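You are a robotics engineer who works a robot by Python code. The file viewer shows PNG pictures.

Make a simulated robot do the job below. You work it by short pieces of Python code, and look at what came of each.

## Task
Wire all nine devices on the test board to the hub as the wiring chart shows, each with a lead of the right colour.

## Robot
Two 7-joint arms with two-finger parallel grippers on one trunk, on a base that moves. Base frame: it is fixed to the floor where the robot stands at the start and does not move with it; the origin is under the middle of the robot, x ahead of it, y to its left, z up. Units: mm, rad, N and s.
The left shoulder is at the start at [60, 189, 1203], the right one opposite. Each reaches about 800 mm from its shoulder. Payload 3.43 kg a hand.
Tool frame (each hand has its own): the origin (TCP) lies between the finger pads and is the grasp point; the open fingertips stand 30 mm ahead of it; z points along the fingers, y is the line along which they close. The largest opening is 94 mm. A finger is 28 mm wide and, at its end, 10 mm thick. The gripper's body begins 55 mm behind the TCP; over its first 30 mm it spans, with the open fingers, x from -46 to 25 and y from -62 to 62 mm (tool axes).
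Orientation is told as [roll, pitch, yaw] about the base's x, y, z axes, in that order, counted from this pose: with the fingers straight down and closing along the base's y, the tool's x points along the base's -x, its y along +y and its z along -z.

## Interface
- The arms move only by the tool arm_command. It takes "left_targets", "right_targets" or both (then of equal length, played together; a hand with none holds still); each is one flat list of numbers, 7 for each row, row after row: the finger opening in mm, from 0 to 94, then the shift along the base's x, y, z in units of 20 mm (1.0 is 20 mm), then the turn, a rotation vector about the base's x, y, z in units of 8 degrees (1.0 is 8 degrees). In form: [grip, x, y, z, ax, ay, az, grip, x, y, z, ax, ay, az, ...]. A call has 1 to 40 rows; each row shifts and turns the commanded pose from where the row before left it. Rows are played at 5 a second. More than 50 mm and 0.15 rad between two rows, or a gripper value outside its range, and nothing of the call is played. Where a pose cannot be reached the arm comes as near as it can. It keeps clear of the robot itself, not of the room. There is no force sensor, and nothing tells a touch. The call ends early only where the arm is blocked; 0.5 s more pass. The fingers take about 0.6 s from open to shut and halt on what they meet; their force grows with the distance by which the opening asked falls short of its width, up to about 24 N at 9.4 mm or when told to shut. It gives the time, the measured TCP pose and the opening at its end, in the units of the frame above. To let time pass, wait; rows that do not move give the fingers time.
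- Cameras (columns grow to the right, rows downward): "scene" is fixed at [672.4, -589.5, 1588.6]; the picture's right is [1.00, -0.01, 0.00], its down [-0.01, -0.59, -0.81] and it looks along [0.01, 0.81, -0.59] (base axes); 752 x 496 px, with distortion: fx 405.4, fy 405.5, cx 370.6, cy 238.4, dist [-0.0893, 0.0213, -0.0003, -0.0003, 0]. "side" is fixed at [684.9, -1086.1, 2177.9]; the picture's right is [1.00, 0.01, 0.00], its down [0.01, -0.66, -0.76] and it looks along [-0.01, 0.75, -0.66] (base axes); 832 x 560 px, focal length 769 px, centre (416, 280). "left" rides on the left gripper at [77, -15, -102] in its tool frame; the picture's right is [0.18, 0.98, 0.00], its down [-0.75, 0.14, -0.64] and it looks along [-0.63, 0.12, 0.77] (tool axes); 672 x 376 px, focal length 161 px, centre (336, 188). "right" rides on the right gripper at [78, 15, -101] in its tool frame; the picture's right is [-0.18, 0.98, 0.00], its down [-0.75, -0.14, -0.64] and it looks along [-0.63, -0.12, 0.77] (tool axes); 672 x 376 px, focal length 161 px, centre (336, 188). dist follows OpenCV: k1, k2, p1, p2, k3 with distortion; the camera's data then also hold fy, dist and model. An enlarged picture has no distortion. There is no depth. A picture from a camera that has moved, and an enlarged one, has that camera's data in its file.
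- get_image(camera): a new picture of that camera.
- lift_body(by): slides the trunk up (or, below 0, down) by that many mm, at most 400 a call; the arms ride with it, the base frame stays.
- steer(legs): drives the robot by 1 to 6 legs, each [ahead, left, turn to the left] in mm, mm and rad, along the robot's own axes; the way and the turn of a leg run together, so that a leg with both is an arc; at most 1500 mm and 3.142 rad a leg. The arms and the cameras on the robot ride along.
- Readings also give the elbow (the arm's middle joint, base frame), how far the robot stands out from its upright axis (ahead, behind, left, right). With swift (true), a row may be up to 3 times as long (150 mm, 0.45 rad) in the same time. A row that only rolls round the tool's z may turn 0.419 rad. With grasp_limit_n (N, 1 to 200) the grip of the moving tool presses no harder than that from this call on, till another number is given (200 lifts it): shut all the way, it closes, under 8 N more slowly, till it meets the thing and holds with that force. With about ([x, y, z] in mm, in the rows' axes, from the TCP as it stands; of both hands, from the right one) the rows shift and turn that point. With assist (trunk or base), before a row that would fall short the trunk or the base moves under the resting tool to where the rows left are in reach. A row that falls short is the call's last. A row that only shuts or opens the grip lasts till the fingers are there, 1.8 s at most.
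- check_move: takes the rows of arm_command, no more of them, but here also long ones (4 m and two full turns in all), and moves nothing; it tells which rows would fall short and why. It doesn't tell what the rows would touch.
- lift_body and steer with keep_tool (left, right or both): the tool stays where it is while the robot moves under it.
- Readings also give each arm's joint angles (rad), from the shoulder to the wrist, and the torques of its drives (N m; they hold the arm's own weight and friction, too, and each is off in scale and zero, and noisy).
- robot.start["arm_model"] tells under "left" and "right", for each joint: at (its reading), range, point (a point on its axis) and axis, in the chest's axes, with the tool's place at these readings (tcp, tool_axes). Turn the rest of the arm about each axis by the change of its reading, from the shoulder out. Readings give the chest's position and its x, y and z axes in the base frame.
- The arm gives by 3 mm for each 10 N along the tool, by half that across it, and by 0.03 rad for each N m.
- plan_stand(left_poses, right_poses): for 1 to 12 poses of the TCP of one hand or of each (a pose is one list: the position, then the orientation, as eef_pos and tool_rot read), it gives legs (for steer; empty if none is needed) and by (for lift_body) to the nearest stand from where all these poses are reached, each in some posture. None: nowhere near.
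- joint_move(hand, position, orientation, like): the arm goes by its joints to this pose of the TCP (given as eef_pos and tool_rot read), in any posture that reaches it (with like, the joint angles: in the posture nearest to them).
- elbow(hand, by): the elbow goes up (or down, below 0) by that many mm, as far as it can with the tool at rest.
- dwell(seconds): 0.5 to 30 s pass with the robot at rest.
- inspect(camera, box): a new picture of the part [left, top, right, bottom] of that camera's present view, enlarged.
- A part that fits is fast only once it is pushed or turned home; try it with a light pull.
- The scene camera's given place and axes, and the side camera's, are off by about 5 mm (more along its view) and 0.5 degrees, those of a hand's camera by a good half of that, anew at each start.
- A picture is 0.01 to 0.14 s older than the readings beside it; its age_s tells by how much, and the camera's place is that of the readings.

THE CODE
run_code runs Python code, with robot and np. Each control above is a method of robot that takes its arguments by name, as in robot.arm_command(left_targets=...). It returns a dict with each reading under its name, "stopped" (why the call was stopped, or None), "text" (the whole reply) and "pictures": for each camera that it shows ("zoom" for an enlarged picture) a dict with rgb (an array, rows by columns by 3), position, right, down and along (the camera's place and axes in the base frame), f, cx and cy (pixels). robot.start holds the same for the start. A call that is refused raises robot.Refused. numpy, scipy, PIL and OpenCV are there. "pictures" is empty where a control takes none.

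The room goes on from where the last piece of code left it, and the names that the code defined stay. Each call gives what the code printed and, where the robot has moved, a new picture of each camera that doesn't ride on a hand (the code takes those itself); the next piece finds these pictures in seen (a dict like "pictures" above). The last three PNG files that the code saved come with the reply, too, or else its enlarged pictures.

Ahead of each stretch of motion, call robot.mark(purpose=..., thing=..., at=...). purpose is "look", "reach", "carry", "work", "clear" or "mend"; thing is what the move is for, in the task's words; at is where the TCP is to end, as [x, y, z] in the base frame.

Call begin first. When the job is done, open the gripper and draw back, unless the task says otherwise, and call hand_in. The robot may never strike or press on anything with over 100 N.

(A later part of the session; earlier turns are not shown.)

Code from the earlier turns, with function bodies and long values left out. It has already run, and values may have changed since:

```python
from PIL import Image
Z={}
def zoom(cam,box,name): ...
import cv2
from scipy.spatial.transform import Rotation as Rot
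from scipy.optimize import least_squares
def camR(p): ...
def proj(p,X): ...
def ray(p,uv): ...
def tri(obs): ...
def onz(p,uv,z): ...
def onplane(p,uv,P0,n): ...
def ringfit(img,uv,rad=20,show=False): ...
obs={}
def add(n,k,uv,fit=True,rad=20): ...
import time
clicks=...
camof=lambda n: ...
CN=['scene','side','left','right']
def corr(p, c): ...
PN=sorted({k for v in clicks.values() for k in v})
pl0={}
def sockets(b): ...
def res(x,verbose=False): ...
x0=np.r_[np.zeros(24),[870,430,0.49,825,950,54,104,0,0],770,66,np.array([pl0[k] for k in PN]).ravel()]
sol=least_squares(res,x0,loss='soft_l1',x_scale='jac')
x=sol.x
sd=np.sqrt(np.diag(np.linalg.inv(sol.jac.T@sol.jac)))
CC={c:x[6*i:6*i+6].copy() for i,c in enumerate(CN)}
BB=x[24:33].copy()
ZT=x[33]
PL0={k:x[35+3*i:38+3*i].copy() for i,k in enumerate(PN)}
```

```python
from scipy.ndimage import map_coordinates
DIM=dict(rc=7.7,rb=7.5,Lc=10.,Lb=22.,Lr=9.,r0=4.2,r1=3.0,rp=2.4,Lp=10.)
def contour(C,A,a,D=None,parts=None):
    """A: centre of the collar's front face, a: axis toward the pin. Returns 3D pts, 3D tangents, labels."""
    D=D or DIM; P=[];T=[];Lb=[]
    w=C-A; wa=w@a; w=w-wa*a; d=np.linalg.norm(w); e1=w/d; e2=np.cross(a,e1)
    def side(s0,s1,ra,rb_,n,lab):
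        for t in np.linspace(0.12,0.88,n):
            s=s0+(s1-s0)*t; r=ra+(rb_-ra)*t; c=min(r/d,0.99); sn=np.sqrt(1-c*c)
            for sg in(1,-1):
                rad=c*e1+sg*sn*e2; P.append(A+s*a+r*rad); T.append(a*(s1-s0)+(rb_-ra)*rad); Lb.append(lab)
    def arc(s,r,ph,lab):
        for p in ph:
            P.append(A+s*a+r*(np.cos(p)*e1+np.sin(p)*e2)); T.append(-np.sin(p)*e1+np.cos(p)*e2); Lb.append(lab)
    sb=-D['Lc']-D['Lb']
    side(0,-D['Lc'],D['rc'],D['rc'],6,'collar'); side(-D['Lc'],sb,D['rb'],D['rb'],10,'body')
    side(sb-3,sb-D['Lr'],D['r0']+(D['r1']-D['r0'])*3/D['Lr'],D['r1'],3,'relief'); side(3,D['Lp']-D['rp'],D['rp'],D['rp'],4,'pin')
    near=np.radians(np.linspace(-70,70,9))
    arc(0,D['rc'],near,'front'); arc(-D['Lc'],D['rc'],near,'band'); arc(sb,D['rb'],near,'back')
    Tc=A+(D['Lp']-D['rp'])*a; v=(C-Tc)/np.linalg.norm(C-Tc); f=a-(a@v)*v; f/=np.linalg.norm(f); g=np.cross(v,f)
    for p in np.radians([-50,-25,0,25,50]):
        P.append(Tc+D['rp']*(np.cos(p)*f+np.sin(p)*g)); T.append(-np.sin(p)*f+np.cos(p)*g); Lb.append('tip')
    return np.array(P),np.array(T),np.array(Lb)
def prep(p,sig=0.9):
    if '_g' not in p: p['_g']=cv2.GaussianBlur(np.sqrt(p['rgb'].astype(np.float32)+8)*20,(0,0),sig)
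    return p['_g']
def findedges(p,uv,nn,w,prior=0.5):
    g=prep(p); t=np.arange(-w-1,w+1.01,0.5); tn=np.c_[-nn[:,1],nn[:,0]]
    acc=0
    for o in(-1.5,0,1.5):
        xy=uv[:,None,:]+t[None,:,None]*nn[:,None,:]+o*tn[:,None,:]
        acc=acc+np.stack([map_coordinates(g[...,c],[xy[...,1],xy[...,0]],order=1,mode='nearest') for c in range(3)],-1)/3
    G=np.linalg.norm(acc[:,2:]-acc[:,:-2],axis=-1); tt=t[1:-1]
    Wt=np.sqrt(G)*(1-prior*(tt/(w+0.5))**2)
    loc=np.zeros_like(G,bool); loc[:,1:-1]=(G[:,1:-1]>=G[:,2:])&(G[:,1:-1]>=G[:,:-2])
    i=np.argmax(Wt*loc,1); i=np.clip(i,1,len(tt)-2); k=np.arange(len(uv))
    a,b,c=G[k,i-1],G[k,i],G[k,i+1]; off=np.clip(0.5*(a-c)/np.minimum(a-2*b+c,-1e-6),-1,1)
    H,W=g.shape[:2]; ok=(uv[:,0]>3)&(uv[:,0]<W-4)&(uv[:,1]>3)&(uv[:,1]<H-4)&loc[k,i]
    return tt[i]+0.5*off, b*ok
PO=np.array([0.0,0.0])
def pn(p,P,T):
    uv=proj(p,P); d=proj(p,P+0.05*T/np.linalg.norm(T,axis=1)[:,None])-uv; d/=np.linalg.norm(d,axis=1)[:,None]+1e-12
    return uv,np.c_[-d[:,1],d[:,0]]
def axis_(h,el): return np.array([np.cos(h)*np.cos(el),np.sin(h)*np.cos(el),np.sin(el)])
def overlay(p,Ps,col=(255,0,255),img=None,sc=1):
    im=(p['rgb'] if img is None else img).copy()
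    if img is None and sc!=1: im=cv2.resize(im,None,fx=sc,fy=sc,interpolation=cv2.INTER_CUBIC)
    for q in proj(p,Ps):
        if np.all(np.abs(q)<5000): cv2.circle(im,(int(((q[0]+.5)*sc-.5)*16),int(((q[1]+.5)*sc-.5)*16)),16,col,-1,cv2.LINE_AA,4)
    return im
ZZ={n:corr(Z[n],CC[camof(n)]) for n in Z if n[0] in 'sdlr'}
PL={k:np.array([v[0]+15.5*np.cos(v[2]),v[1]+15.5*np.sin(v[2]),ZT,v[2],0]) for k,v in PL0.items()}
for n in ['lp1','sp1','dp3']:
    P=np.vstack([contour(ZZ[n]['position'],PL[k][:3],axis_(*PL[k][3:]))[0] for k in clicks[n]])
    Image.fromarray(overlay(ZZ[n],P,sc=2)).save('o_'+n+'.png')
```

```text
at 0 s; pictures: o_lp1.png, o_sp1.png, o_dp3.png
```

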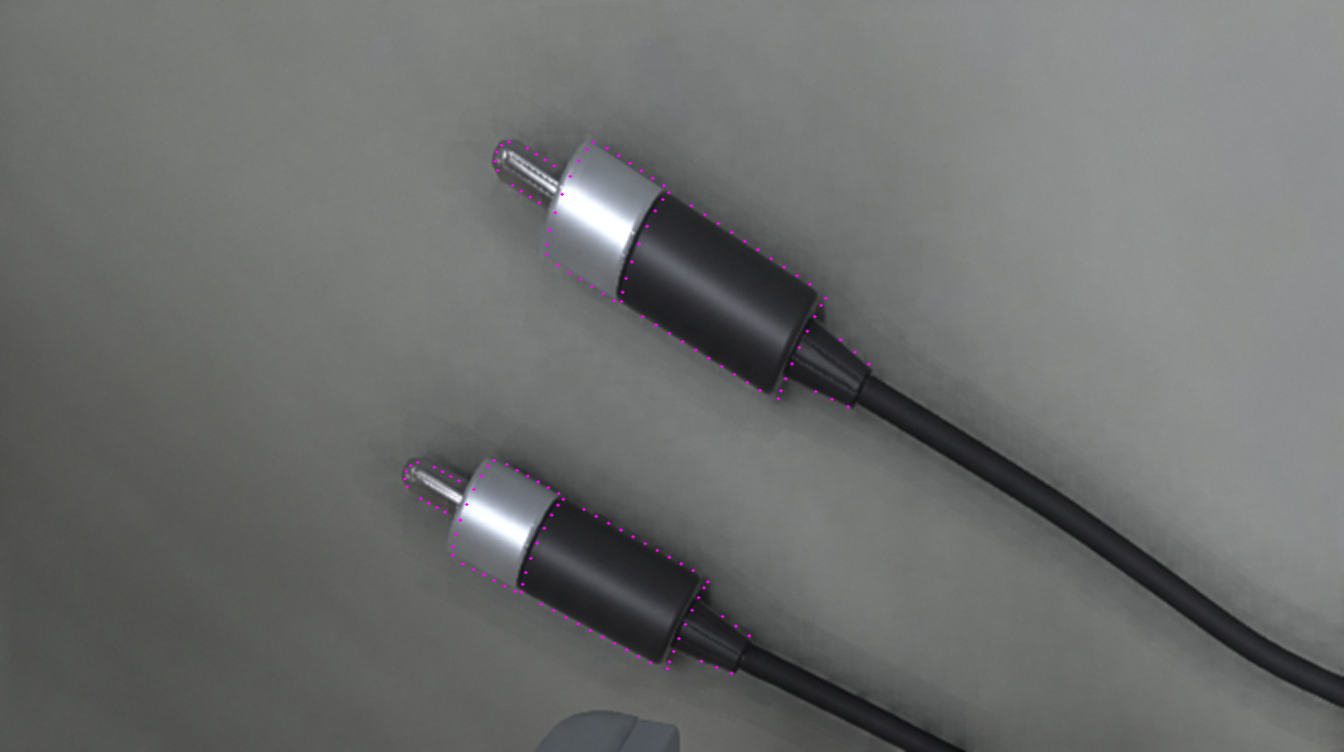

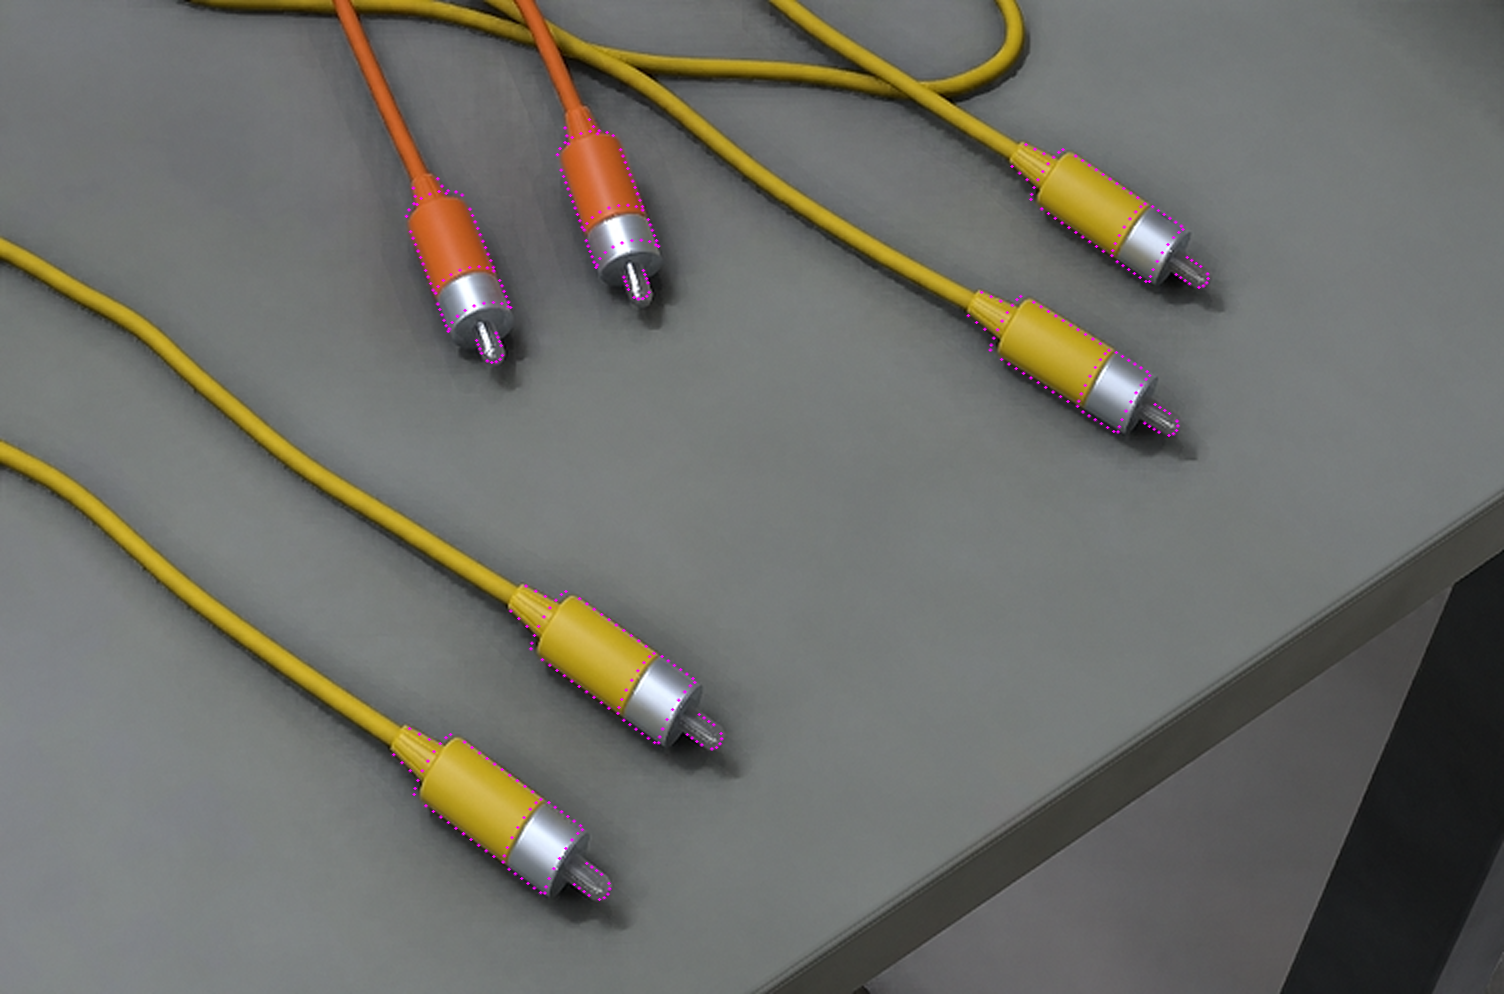

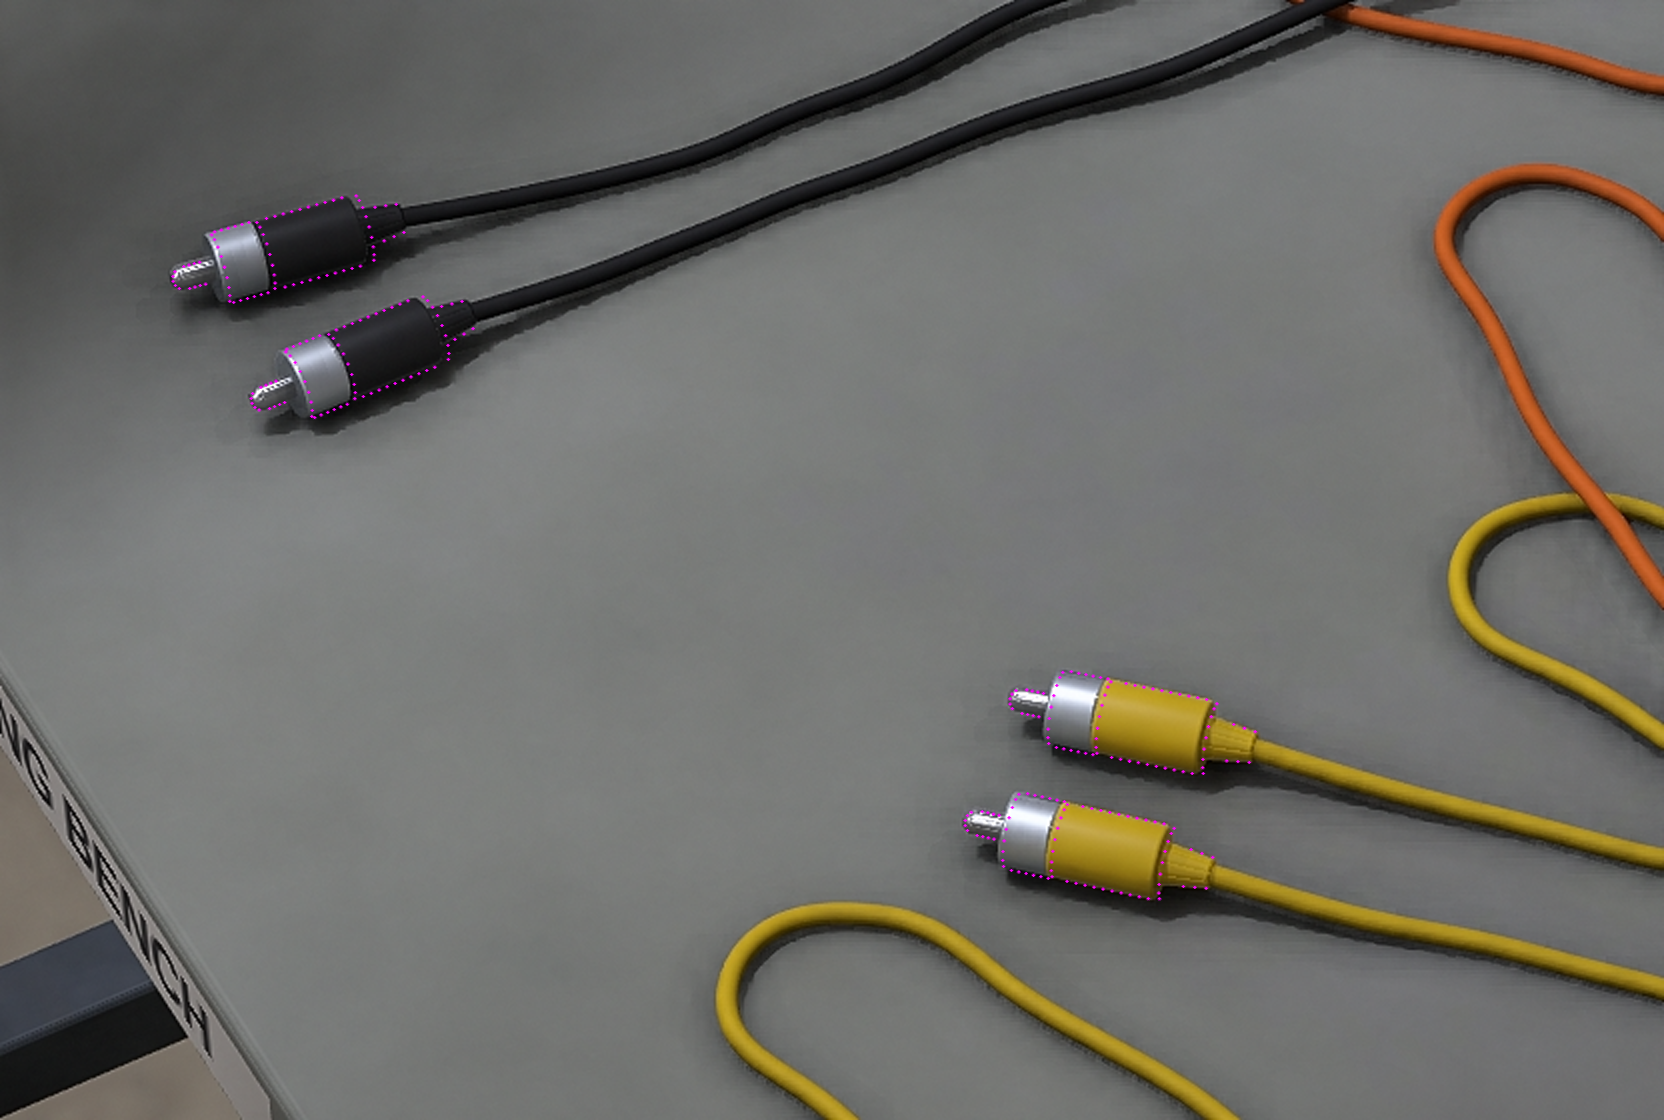

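```python
DK=['rc','rb','Lc','Lb','r0','r1','rp','Lp']
views=[(n,k) for n in clicks for k in clicks[n] if not (n=='lp3' and k[0]=='Y') and not(n=='sp2' and k=='Y1a')]
def unpack(x):
    C={c:x[6*i:6*i+6] for i,c in enumerate(CN)}; b=x[24:33]; zt=x[33]; D=dict(DIM); D.update(zip(DK,x[34:42])); pl=x[42:].reshape(-1,5)
    return C,b,zt,D,pl
x=np.r_[np.concatenate([CC[c] for c in CN]),BB,ZT,[DIM[k] for k in DK],np.array([PL[k] for k in PN]).ravel()]
from scipy.sparse import lil_matrix
t0=time.time()
for it,w in enumerate([6,4,3,2]):
    C,b,zt,D,pl=unpack(x); ZZ={n:corr(Z[n],C[camof(n)]) for n in Z if n[0] in 'sdlr'}; M={}
    for n,k in views:
        q=pl[PN.index(k)]; P,T,Lb=contour(ZZ[n]['position'],q[:3],axis_(*q[3:]),D); uv,nn=pn(ZZ[n],P,T)
        off,st=findedges(Z[n] if 1 else 0,uv,nn,w); M[n,k]=(uv+off[:,None]*nn,nn,np.clip(st/15,0,1))
    def res2(x):
        C,b,zt,D,pl=unpack(x); r=[]
        for c in CN:
            s=[4,4,7] if c in('scene','side') else [2,2,3]; a=0.007 if c in('scene','side') else 0.004
            r+=[C[c][:3]/s,C[c][3:]/a]
        S=sockets(b); ZZ={n:corr(Z[n],C[camof(n)]) for n in set([v[0] for v in views]+['sa','sb','da','db','rp2'])}
        for k in obs:
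            for n,q in obs[k]: r.append((proj(ZZ[n],S[k])[0]-q)/0.5)
        for n,k in views:
            q=pl[PN.index(k)]; P,T,Lb=contour(ZZ[n]['position'],q[:3],axis_(*q[3:]),D); e,nn,wt=M[n,k]
            r.append(((proj(ZZ[n],P)-e)*nn).sum(1)*wt/2.0)
        # lying on the table: lowest rim touches
        low=np.minimum(pl[:,2],pl[:,2]-31*np.sin(pl[:,4]))
        r.append((low-zt)/0.4); r.append(pl[:,4]/0.08)
        return np.concatenate(r)
    sol=least_squares(res2,x,loss='soft_l1',f_scale=0.6,x_scale='jac',max_nfev=4); x=sol.x
    print(it,sol.cost,time.time()-t0)
C,b,zt,D,pl=unpack(x)
for c in CN: print(c,C[c][:3],np.degrees(C[c][3:]))
print(b,zt,D)
for k,q in zip(PN,pl): print(k,q[:3],np.degrees(q[3:]))
```

```text
0 870.1182380260893 33.401087045669556
1 517.013564353109 66.21636009216309
2 372.1366588511937 100.11027336120605
3 196.36773387400117 147.90006637573242
scene [-3.419  3.636 -0.281] [ 0.114 -0.238 -0.54 ]
side [-2.227  1.124 -1.822] [-0.255 -0.071 -0.148]
left [ 0.626 -0.31  -2.846] [ 0.109 -0.229 -0.036]
right [0.148 2.642 6.863] [-0.276  0.019 -0.039]
[858.571 393.573   0.54  852.495 971.712  48.094  98.213  -0.017   0.062] 804.4580830688054 {'rc': np.float64(7.355054635627443), 'rb': np.float64(7.377578856457682), 'Lc': np.float64(9.951958181918329), 'Lb': np.float64(21.729571798481615), 'Lr': 9.0, 'r0': np.float64(4.591721554960878), 'r1': np.float64(3.056739423836653), 'rp': np.float64(2.27469711162498), 'Lp': np.float64(8.687013602052476)}
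B1a [367.34  417.878 804.554] [-111.92    -0.073]
B1b [409.12  401.952 804.54 ] [-111.804    0.351]
B2a [676.417 467.229 804.269] [-73.537  -0.178]
B2b [719.108 479.877 804.234] [-72.887  -0.245]
B3a [486.951 241.863 804.536] [-148.207   -0.25 ]
B3b [467.415 276.021 804.46 ] [-157.293   -0.092]
O1a [475.471 457.047 804.886] [159.392   0.924]
O1b [491.304 497.257 804.311] [163.187   0.115]
O2a [835.254 -18.16  802.498] [-79.471   5.333]
O2b [872.07   -2.524 804.423] [-80.31   -5.579]
Y1a [624.991 534.31  805.101] [-3.667  1.135]
Y1b [625.754 578.638 804.594] [-3.403  0.224]
Y2a [639.736 122.213 804.11 ] [164.568  -0.953]
Y2b [647.791 155.002 804.252] [165.827  -0.371]
Y3a [980.981 -40.7   805.2  ] [-43.37    1.511]
Y3b [999.65   -0.645 804.828] [-47.451   0.755]
Y4a [ 834.052 -148.173  803.18 ] [-44.701   4.768]
Y4b [ 863.478 -115.446  803.394] [-44.669   4.078]
at 0 s; pictures: none, as the robot has not moved
```

```python
CC={c:C[c].copy() for c in CN}; BB=b.copy(); ZT=zt; DIM=D; PL={k:q.copy() for k,q in zip(PN,pl)}
H=BB[2]; U=np.array([np.cos(H),np.sin(H),0]); V=np.array([-np.sin(H),np.cos(H),0]); UP=np.array([0,0,1.]); O=np.array([BB[0],BB[1],0])
def toB(X): X=np.array(X,float)-O; return np.stack([X@U,X@V,X[...,2]],-1)
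def frB(q): q=np.array(q,float); return O+q[...,0,None]*U+q[...,1,None]*V+q[...,2,None]*UP
SOCK=sockets(BB)
sc=corr(robot.start['pictures']['scene'],CC['scene']); sd_=corr(robot.start['pictures']['side'],CC['side'])
for nm,uv in dict(fl=(251,259),fr=(429,534),br=(663,407),boardR=(629,413),boardL=(423,208)).items(): print(nm,toB(onz(sd_,uv,797)))
for nm,uv in dict(fl=(232,227),fr=(383,487),br=(590,341),boardR=(564,349)).items(): print(nm,toB(onz(sc,uv,797)))
for k in PN: print(k,toB(PL[k][:3]),round(np.degrees((PL[k][3]-H+np.pi)%(2*np.pi)-np.pi),1))
print('robot',toB([0,0,0]))
def topview(p,z=800,ur=(-560,120),vr=(620,-620),s=1.2):
    us=np.arange(ur[1],ur[0],-1/s); vs=np.arange(vr[0],vr[1],-1/s)
    VV,UU=np.meshgrid(vs,us); X=frB(np.stack([UU,VV,UU*0+z],-1)).reshape(-1,3)
    uv=proj(p,X).reshape(*UU.shape,2).astype(np.float32)
    im=cv2.remap(p['rgb'],uv[...,0],uv[...,1],cv2.INTER_CUBIC)
    return im
def grid(im,ur=(-560,120),vr=(620,-620),s=1.2):
    im=im.copy()
    for u in range(-500,101,100):
        y=int((ur[1]-u)*s); cv2.line(im,(0,y),(12,y),(255,255,255),1); cv2.putText(im,str(u),(14,y+4),0,0.45,(255,255,255),1)
    for v in range(-600,601,100):
        xx=int((vr[0]-v)*s); cv2.putText(im,str(v),(xx-14,im.shape[0]-4),0,0.45,(255,255,255),1)
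        for u in range(-500,101,100): cv2.circle(im,(xx,int((ur[1]-u)*s)),1,(0,255,255),-1)
    return im
z=zoom('side',[240,180,680,545],'dT')
Image.fromarray(grid(topview(corr(z,CC['side'])))).save('top.png')
zoom('side',[160,335,300,465],'dg')
zoom('scene',[110,290,230,410],'sg')
```

```text
fl [-478.109  491.769  797.   ]
fr [-481.153 -490.37   797.   ]
br [ 147.833 -483.221  797.   ]
boardR [  68.406 -457.471  797.   ]
boardL [ 64.095 460.079 797.   ]
fl [-480.354  485.471  797.   ]
fr [-483.462 -493.296  797.   ]
br [ 145.718 -480.364  797.   ]
boardR [  67.313 -460.33   797.   ]
B1a [-408.901  273.31   804.554] -142.8
B1b [-381.245  238.176  804.54 ] -142.7
B2a [-118.402  156.799  804.269] -104.5
B2b [-75.28  145.709 804.234] -103.8
B3a [-396.755   60.847  804.536] -179.1
B3b [-395.959  100.19   804.46 ] 171.8
O1a [-296.012  251.338  804.886] 128.5
O1b [-261.765  277.694  804.311] 132.3
O2a [-231.606 -341.213  802.498] -110.4
O2b [-191.988 -346.721  804.423] -111.2
Y1a [-128.041  240.773  805.101] -34.6
Y1b [-104.605  278.407  804.594] -34.3
Y2a [-327.185 -120.313  804.11 ] 133.6
Y2b [-303.424  -96.326  804.252] 134.9
Y3a [-118.181 -435.444  805.2  ] -74.3
Y3b [ -81.581 -410.677  804.828] -78.4
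Y4a [-299.455 -452.124  803.18 ] -75.6
Y4b [-257.393 -439.173  803.394] -75.6
robot [-938.778  103.632    0.   ]
at 0 s; pictures: top.png, dg.png, sg.png
```

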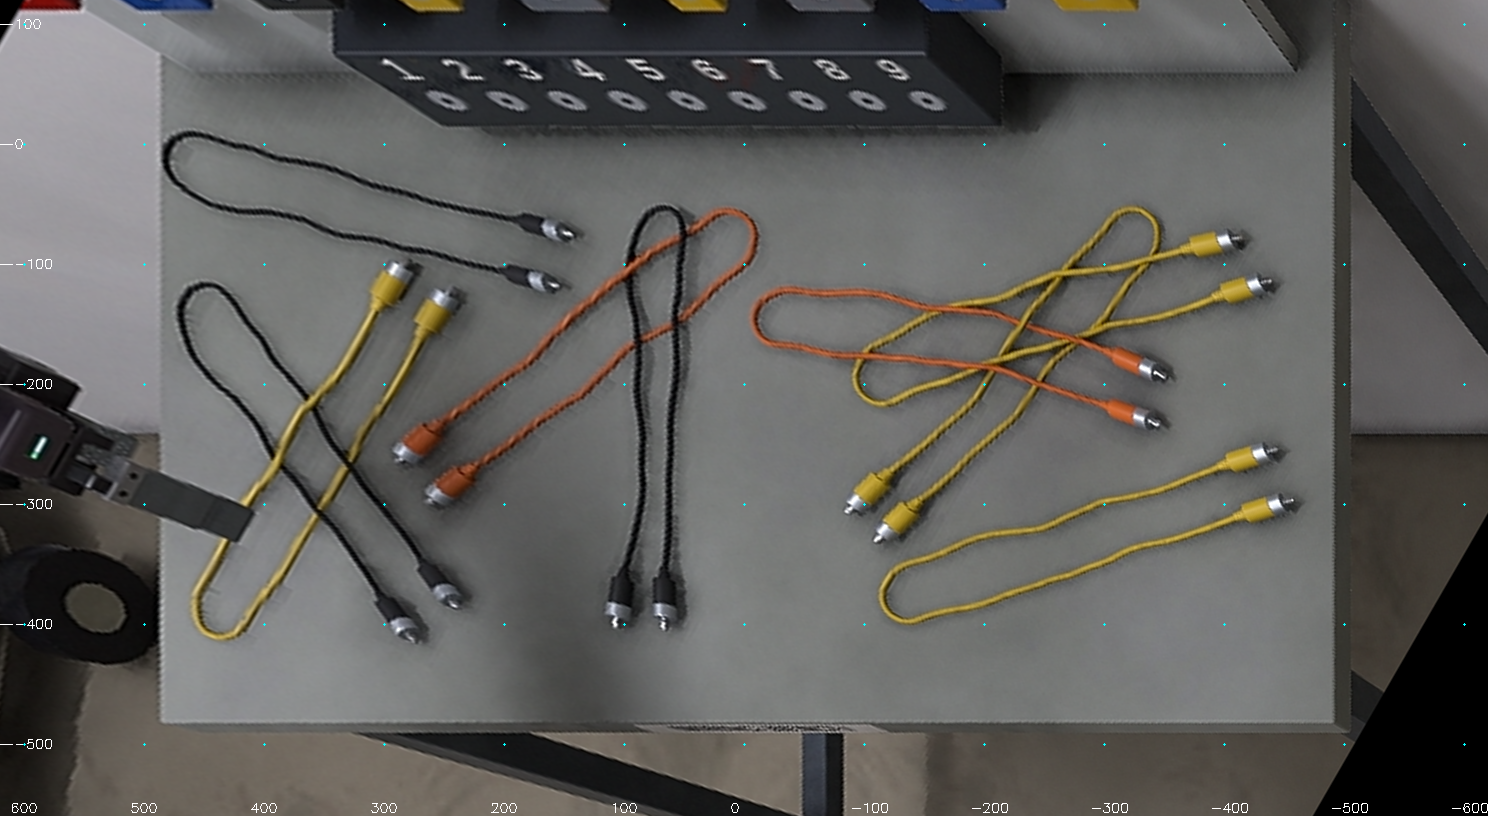

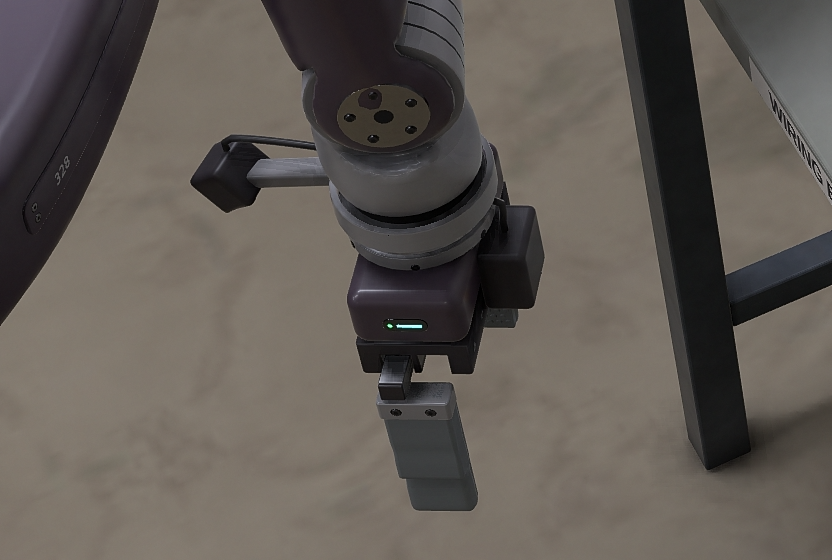

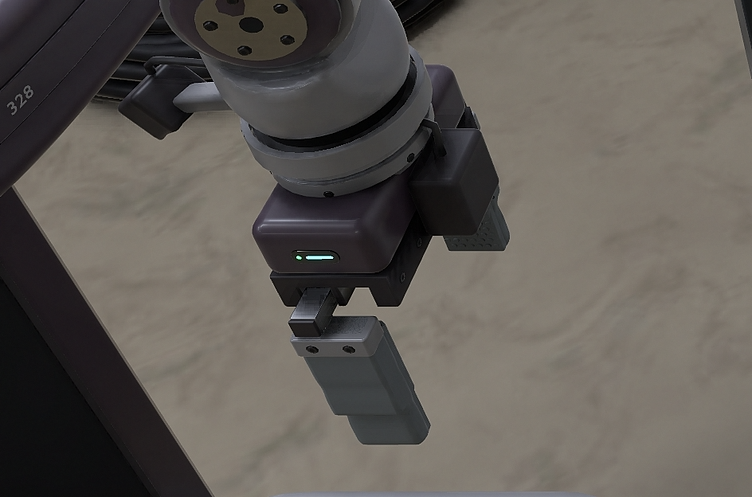

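```python
def circ(c,r,n=60): 
    t=np.linspace(0,2*np.pi,n,endpoint=False); return frB(np.c_[np.full(n,c[0]),c[1]+r*np.cos(t),c[2]+r*np.sin(t)])
z1=corr(zoom('scene',[505,235,590,310],'se'),CC['scene']); z2=corr(zoom('scene',[455,195,545,285],'sh'),CC['scene'])
d9=toB(SOCK['D9']); d7=toB(SOCK['D7']); d8=toB(SOCK['D8']); print(d9,d7)
P=np.vstack([circ(d9,10),circ(d9,3,16),circ(d9+[0,0,40],17),circ(d9+[-20,0,40],17)])
Image.fromarray(overlay(z1,P,col=(0,255,255),sc=2)).save('o1.png')
P=np.vstack([circ(d7,10),circ(d7,3,16),circ(d7+[0,0,45],20),circ(d7+[-10,0,45],20),circ(d8,10),circ(d8+[-3,0,45],8,30)])
Image.fromarray(overlay(z2,P,col=(0,255,255),sc=2)).save('o2.png')
```

```text
[  -0.017 -392.788  971.712] [  -0.017 -196.363  971.712]
at 0 s; pictures: sh.png, o1.png, o2.png
```

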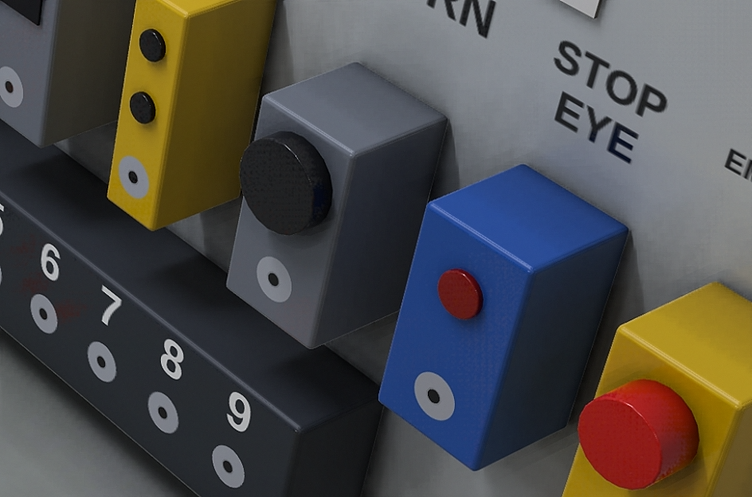

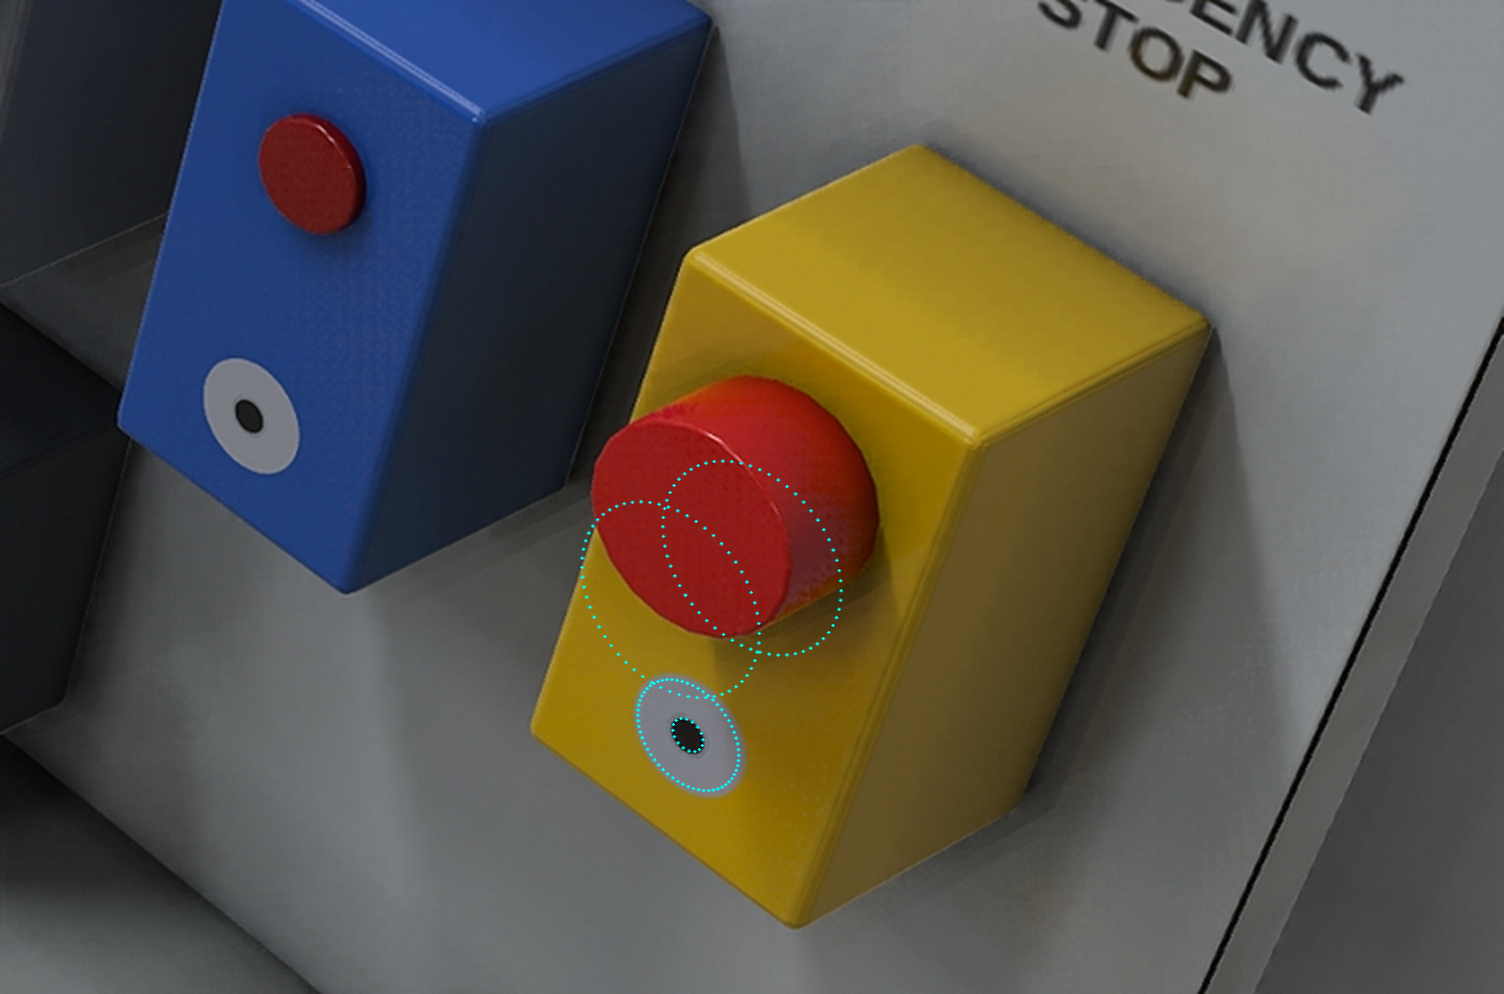

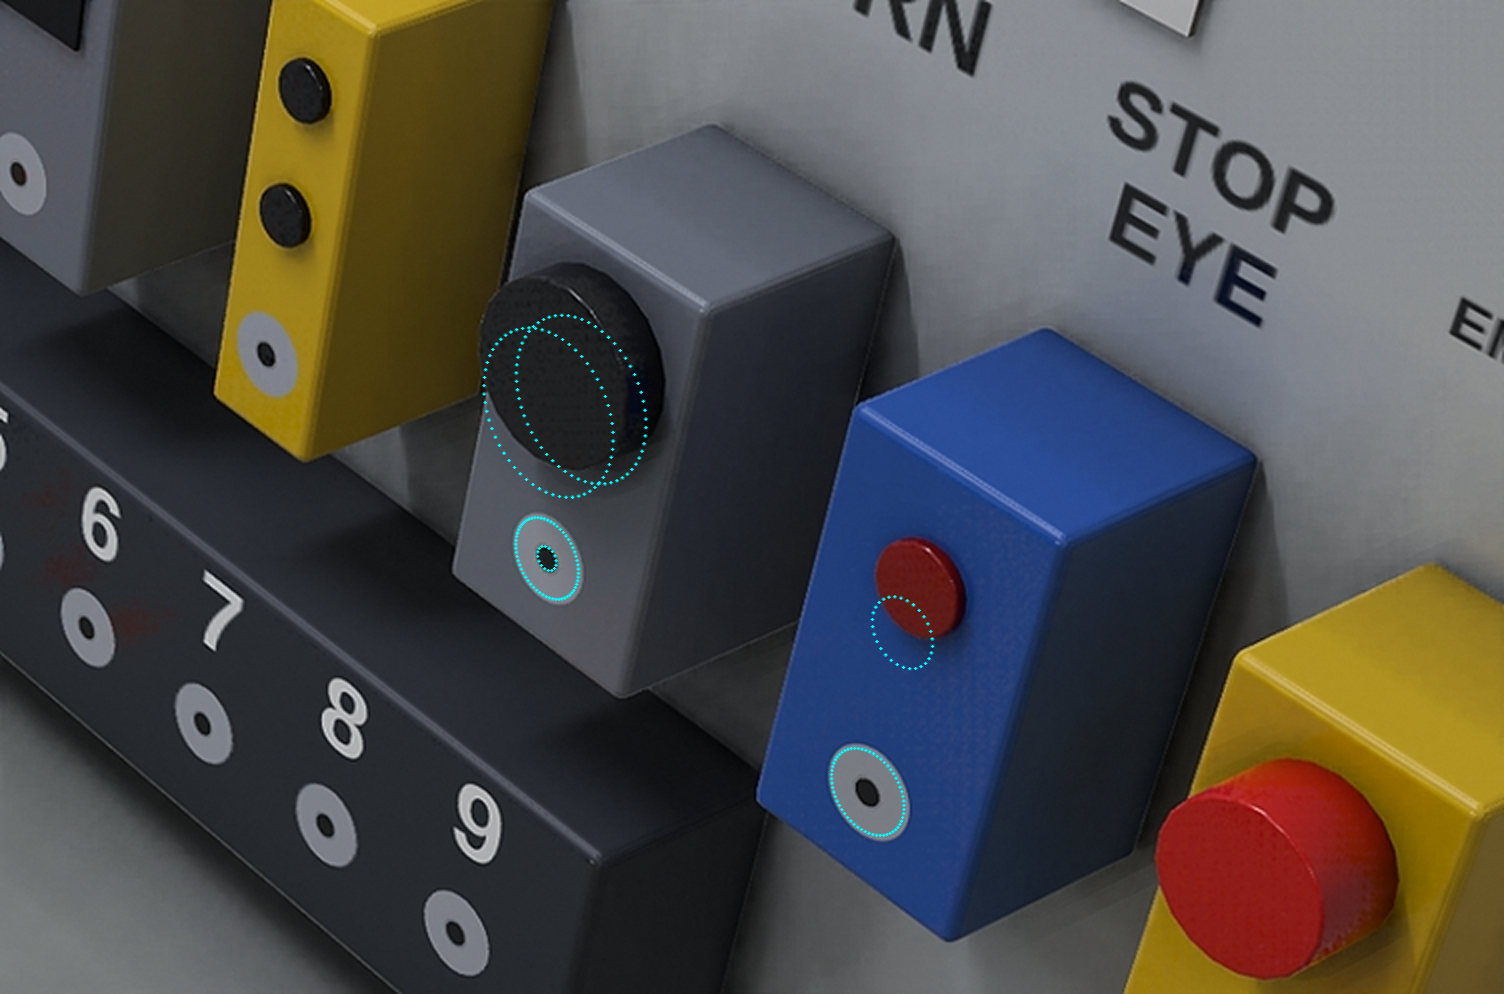

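```python
zoom('side',[0,330,480,560],'dB')
zoom('scene',[0,280,400,496],'sB')
zoom('right',[280,0,672,220],'rB')
for nm,a,b_ in [('basefrontL',(243,497),(228,420)),('col front L',(146,505),(147,428))]:
    print(nm,tri([(sd_,a),(sc,b_)]))
for z in [200,250,300]: print(z,onz(sd_,(262,520),z),onz(sd_,(146,505),z),onz(sc,(243,440),z),onz(sc,(147,428),z))
print(onz(sd_,(299,440),0),onz(sc,(278,372),0),toB(onz(sd_,(299,440),0)))
```

```text
basefrontL (array([152.567, 196.747, 186.193]), [np.float64(1.3385657070609944), np.float64(1.3385657070608439)])
col front L (array([-95.344, 114.651, 264.731]), [np.float64(2.3525241492198172), np.float64(2.3525241492195588)])
200 [223.949 114.299 200.   ] [-123.223  157.952  200.   ] [231.654 113.112 200.   ] [-130.959  146.763  200.   ]
250 [235.544  83.904 250.   ] [-102.854  126.454  250.   ] [247.431  87.678 250.   ] [-102.099  120.115  250.   ]
300 [247.139  53.51  300.   ] [-82.484  94.957 300.   ] [263.209  62.245 300.   ] [-73.238  93.468 300.   ]
[254.555 547.847   0.   ] [254.893 543.551   0.   ] [-438.855  442.766    0.   ]
at 0 s; pictures: dB.png, sB.png, rB.png
```

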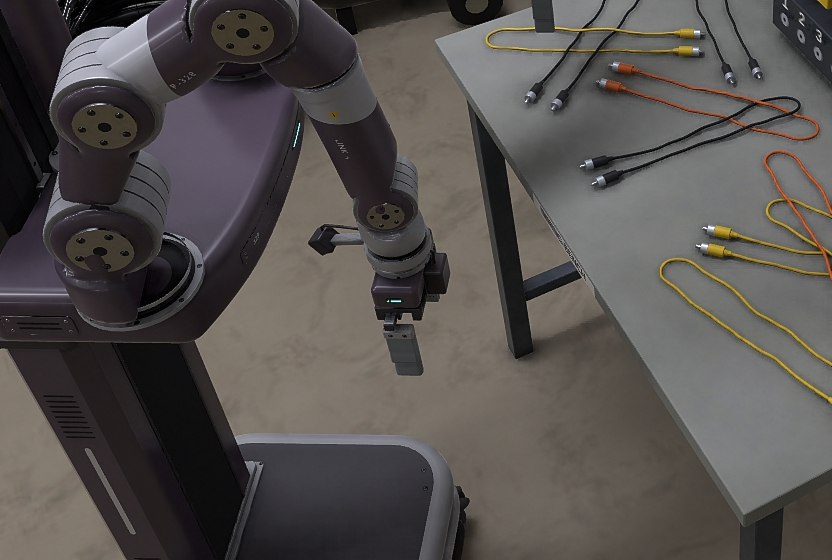

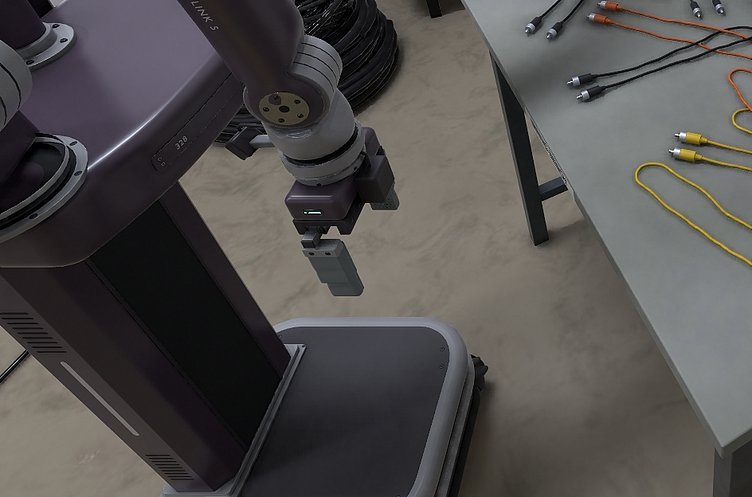

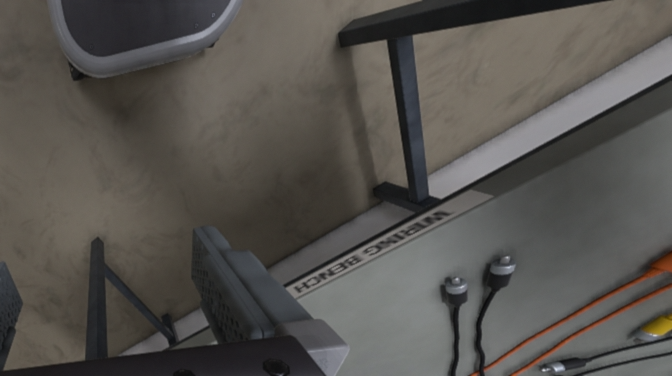

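```python
AM=robot.start['arm_model']
RNG=np.array(AM['left']['range'])
def fk_chest(hand,q):
    m=AM[hand]; R=np.eye(3); t=np.zeros(3); pts=[]
    for i in range(7):
        a=np.array(m['axis'][i]);a=a/np.linalg.norm(a); p=np.array(m['point'][i]); pts.append(R@p+t)
        Ri=Rot.from_rotvec(a*(q[i]-m['at'][i])).as_matrix(); t=R@(p-Ri@p)+t; R=R@Ri
    return R@np.array(m['tcp'])+t, R@np.array(m['tool_axes']).T, np.array(pts)
print(fk_chest('left',np.zeros(7))); print(fk_chest('right',np.zeros(7)))
r=robot.check_move(right_targets=[94,5,0,0,0,0,0, 94,0,0,0,0,0,20, 94,0,0,0,0,0,10]); print(r)
print(robot.plan_stand(right_poses=[[800,300,900,0,0,0]]))
```

```text
(array([ 57.088, 186.531, 793.61 ]), array([[ 1.   ,  0.   , -0.001],
       [-0.   ,  1.   , -0.001],
       [ 0.001,  0.001,  1.   ]]), array([[ 58.4  , 187.5  , -99.3  ],
       [ 58.303, 187.367,   0.7  ],
       [ 58.064, 187.254, 159.453],
       [ 92.534, 187.06 , 318.246],
       [ 57.698, 186.984, 404.683],
       [ 57.423, 186.735, 588.609],
       [ 57.337, 186.673, 658.609]]))
(array([  57.245, -191.207,  793.278]), array([[ 1.   , -0.   , -0.001],
       [ 0.   ,  1.   , -0.001],
       [ 0.001,  0.001,  1.   ]]), array([[  58.4  , -190.1  ,  -99.7  ],
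       [  58.303, -190.208,    0.3  ],
       [  58.038, -190.398,  159.018],
       [  92.528, -190.632,  317.814],
       [  57.736, -190.704,  404.334],
       [  57.521, -190.878,  588.278],
       [  57.376, -191.066,  658.278]]))
{'stopped': None, 'text': 'right hand would fall short: row 3 (row 3: joint 7 at its end (1 is at the shoulder); short by 1.0 mm and 0.977 rad; another posture of the arm reaches the last pose; with assist the robot looks for a place from which the rows are in reach)', 'right hand would fall short': 'row 3 (row 3: joint 7 at its end (1 is at the shoulder); short by 1.0 mm and 0.977 rad; another posture of the arm reaches the last pose; with assist the robot looks for a place from which the rows are in reach)', 'pictures': {}}
{'stopped': None, 'text': 'legs: [[375.0, 225.0, 0.0]]\nby: 0.0', 'legs': [[375.0, 225.0, 0.0]], 'by': 0.0, 'pictures': {}}
at 0 s; pictures: scene, side
```

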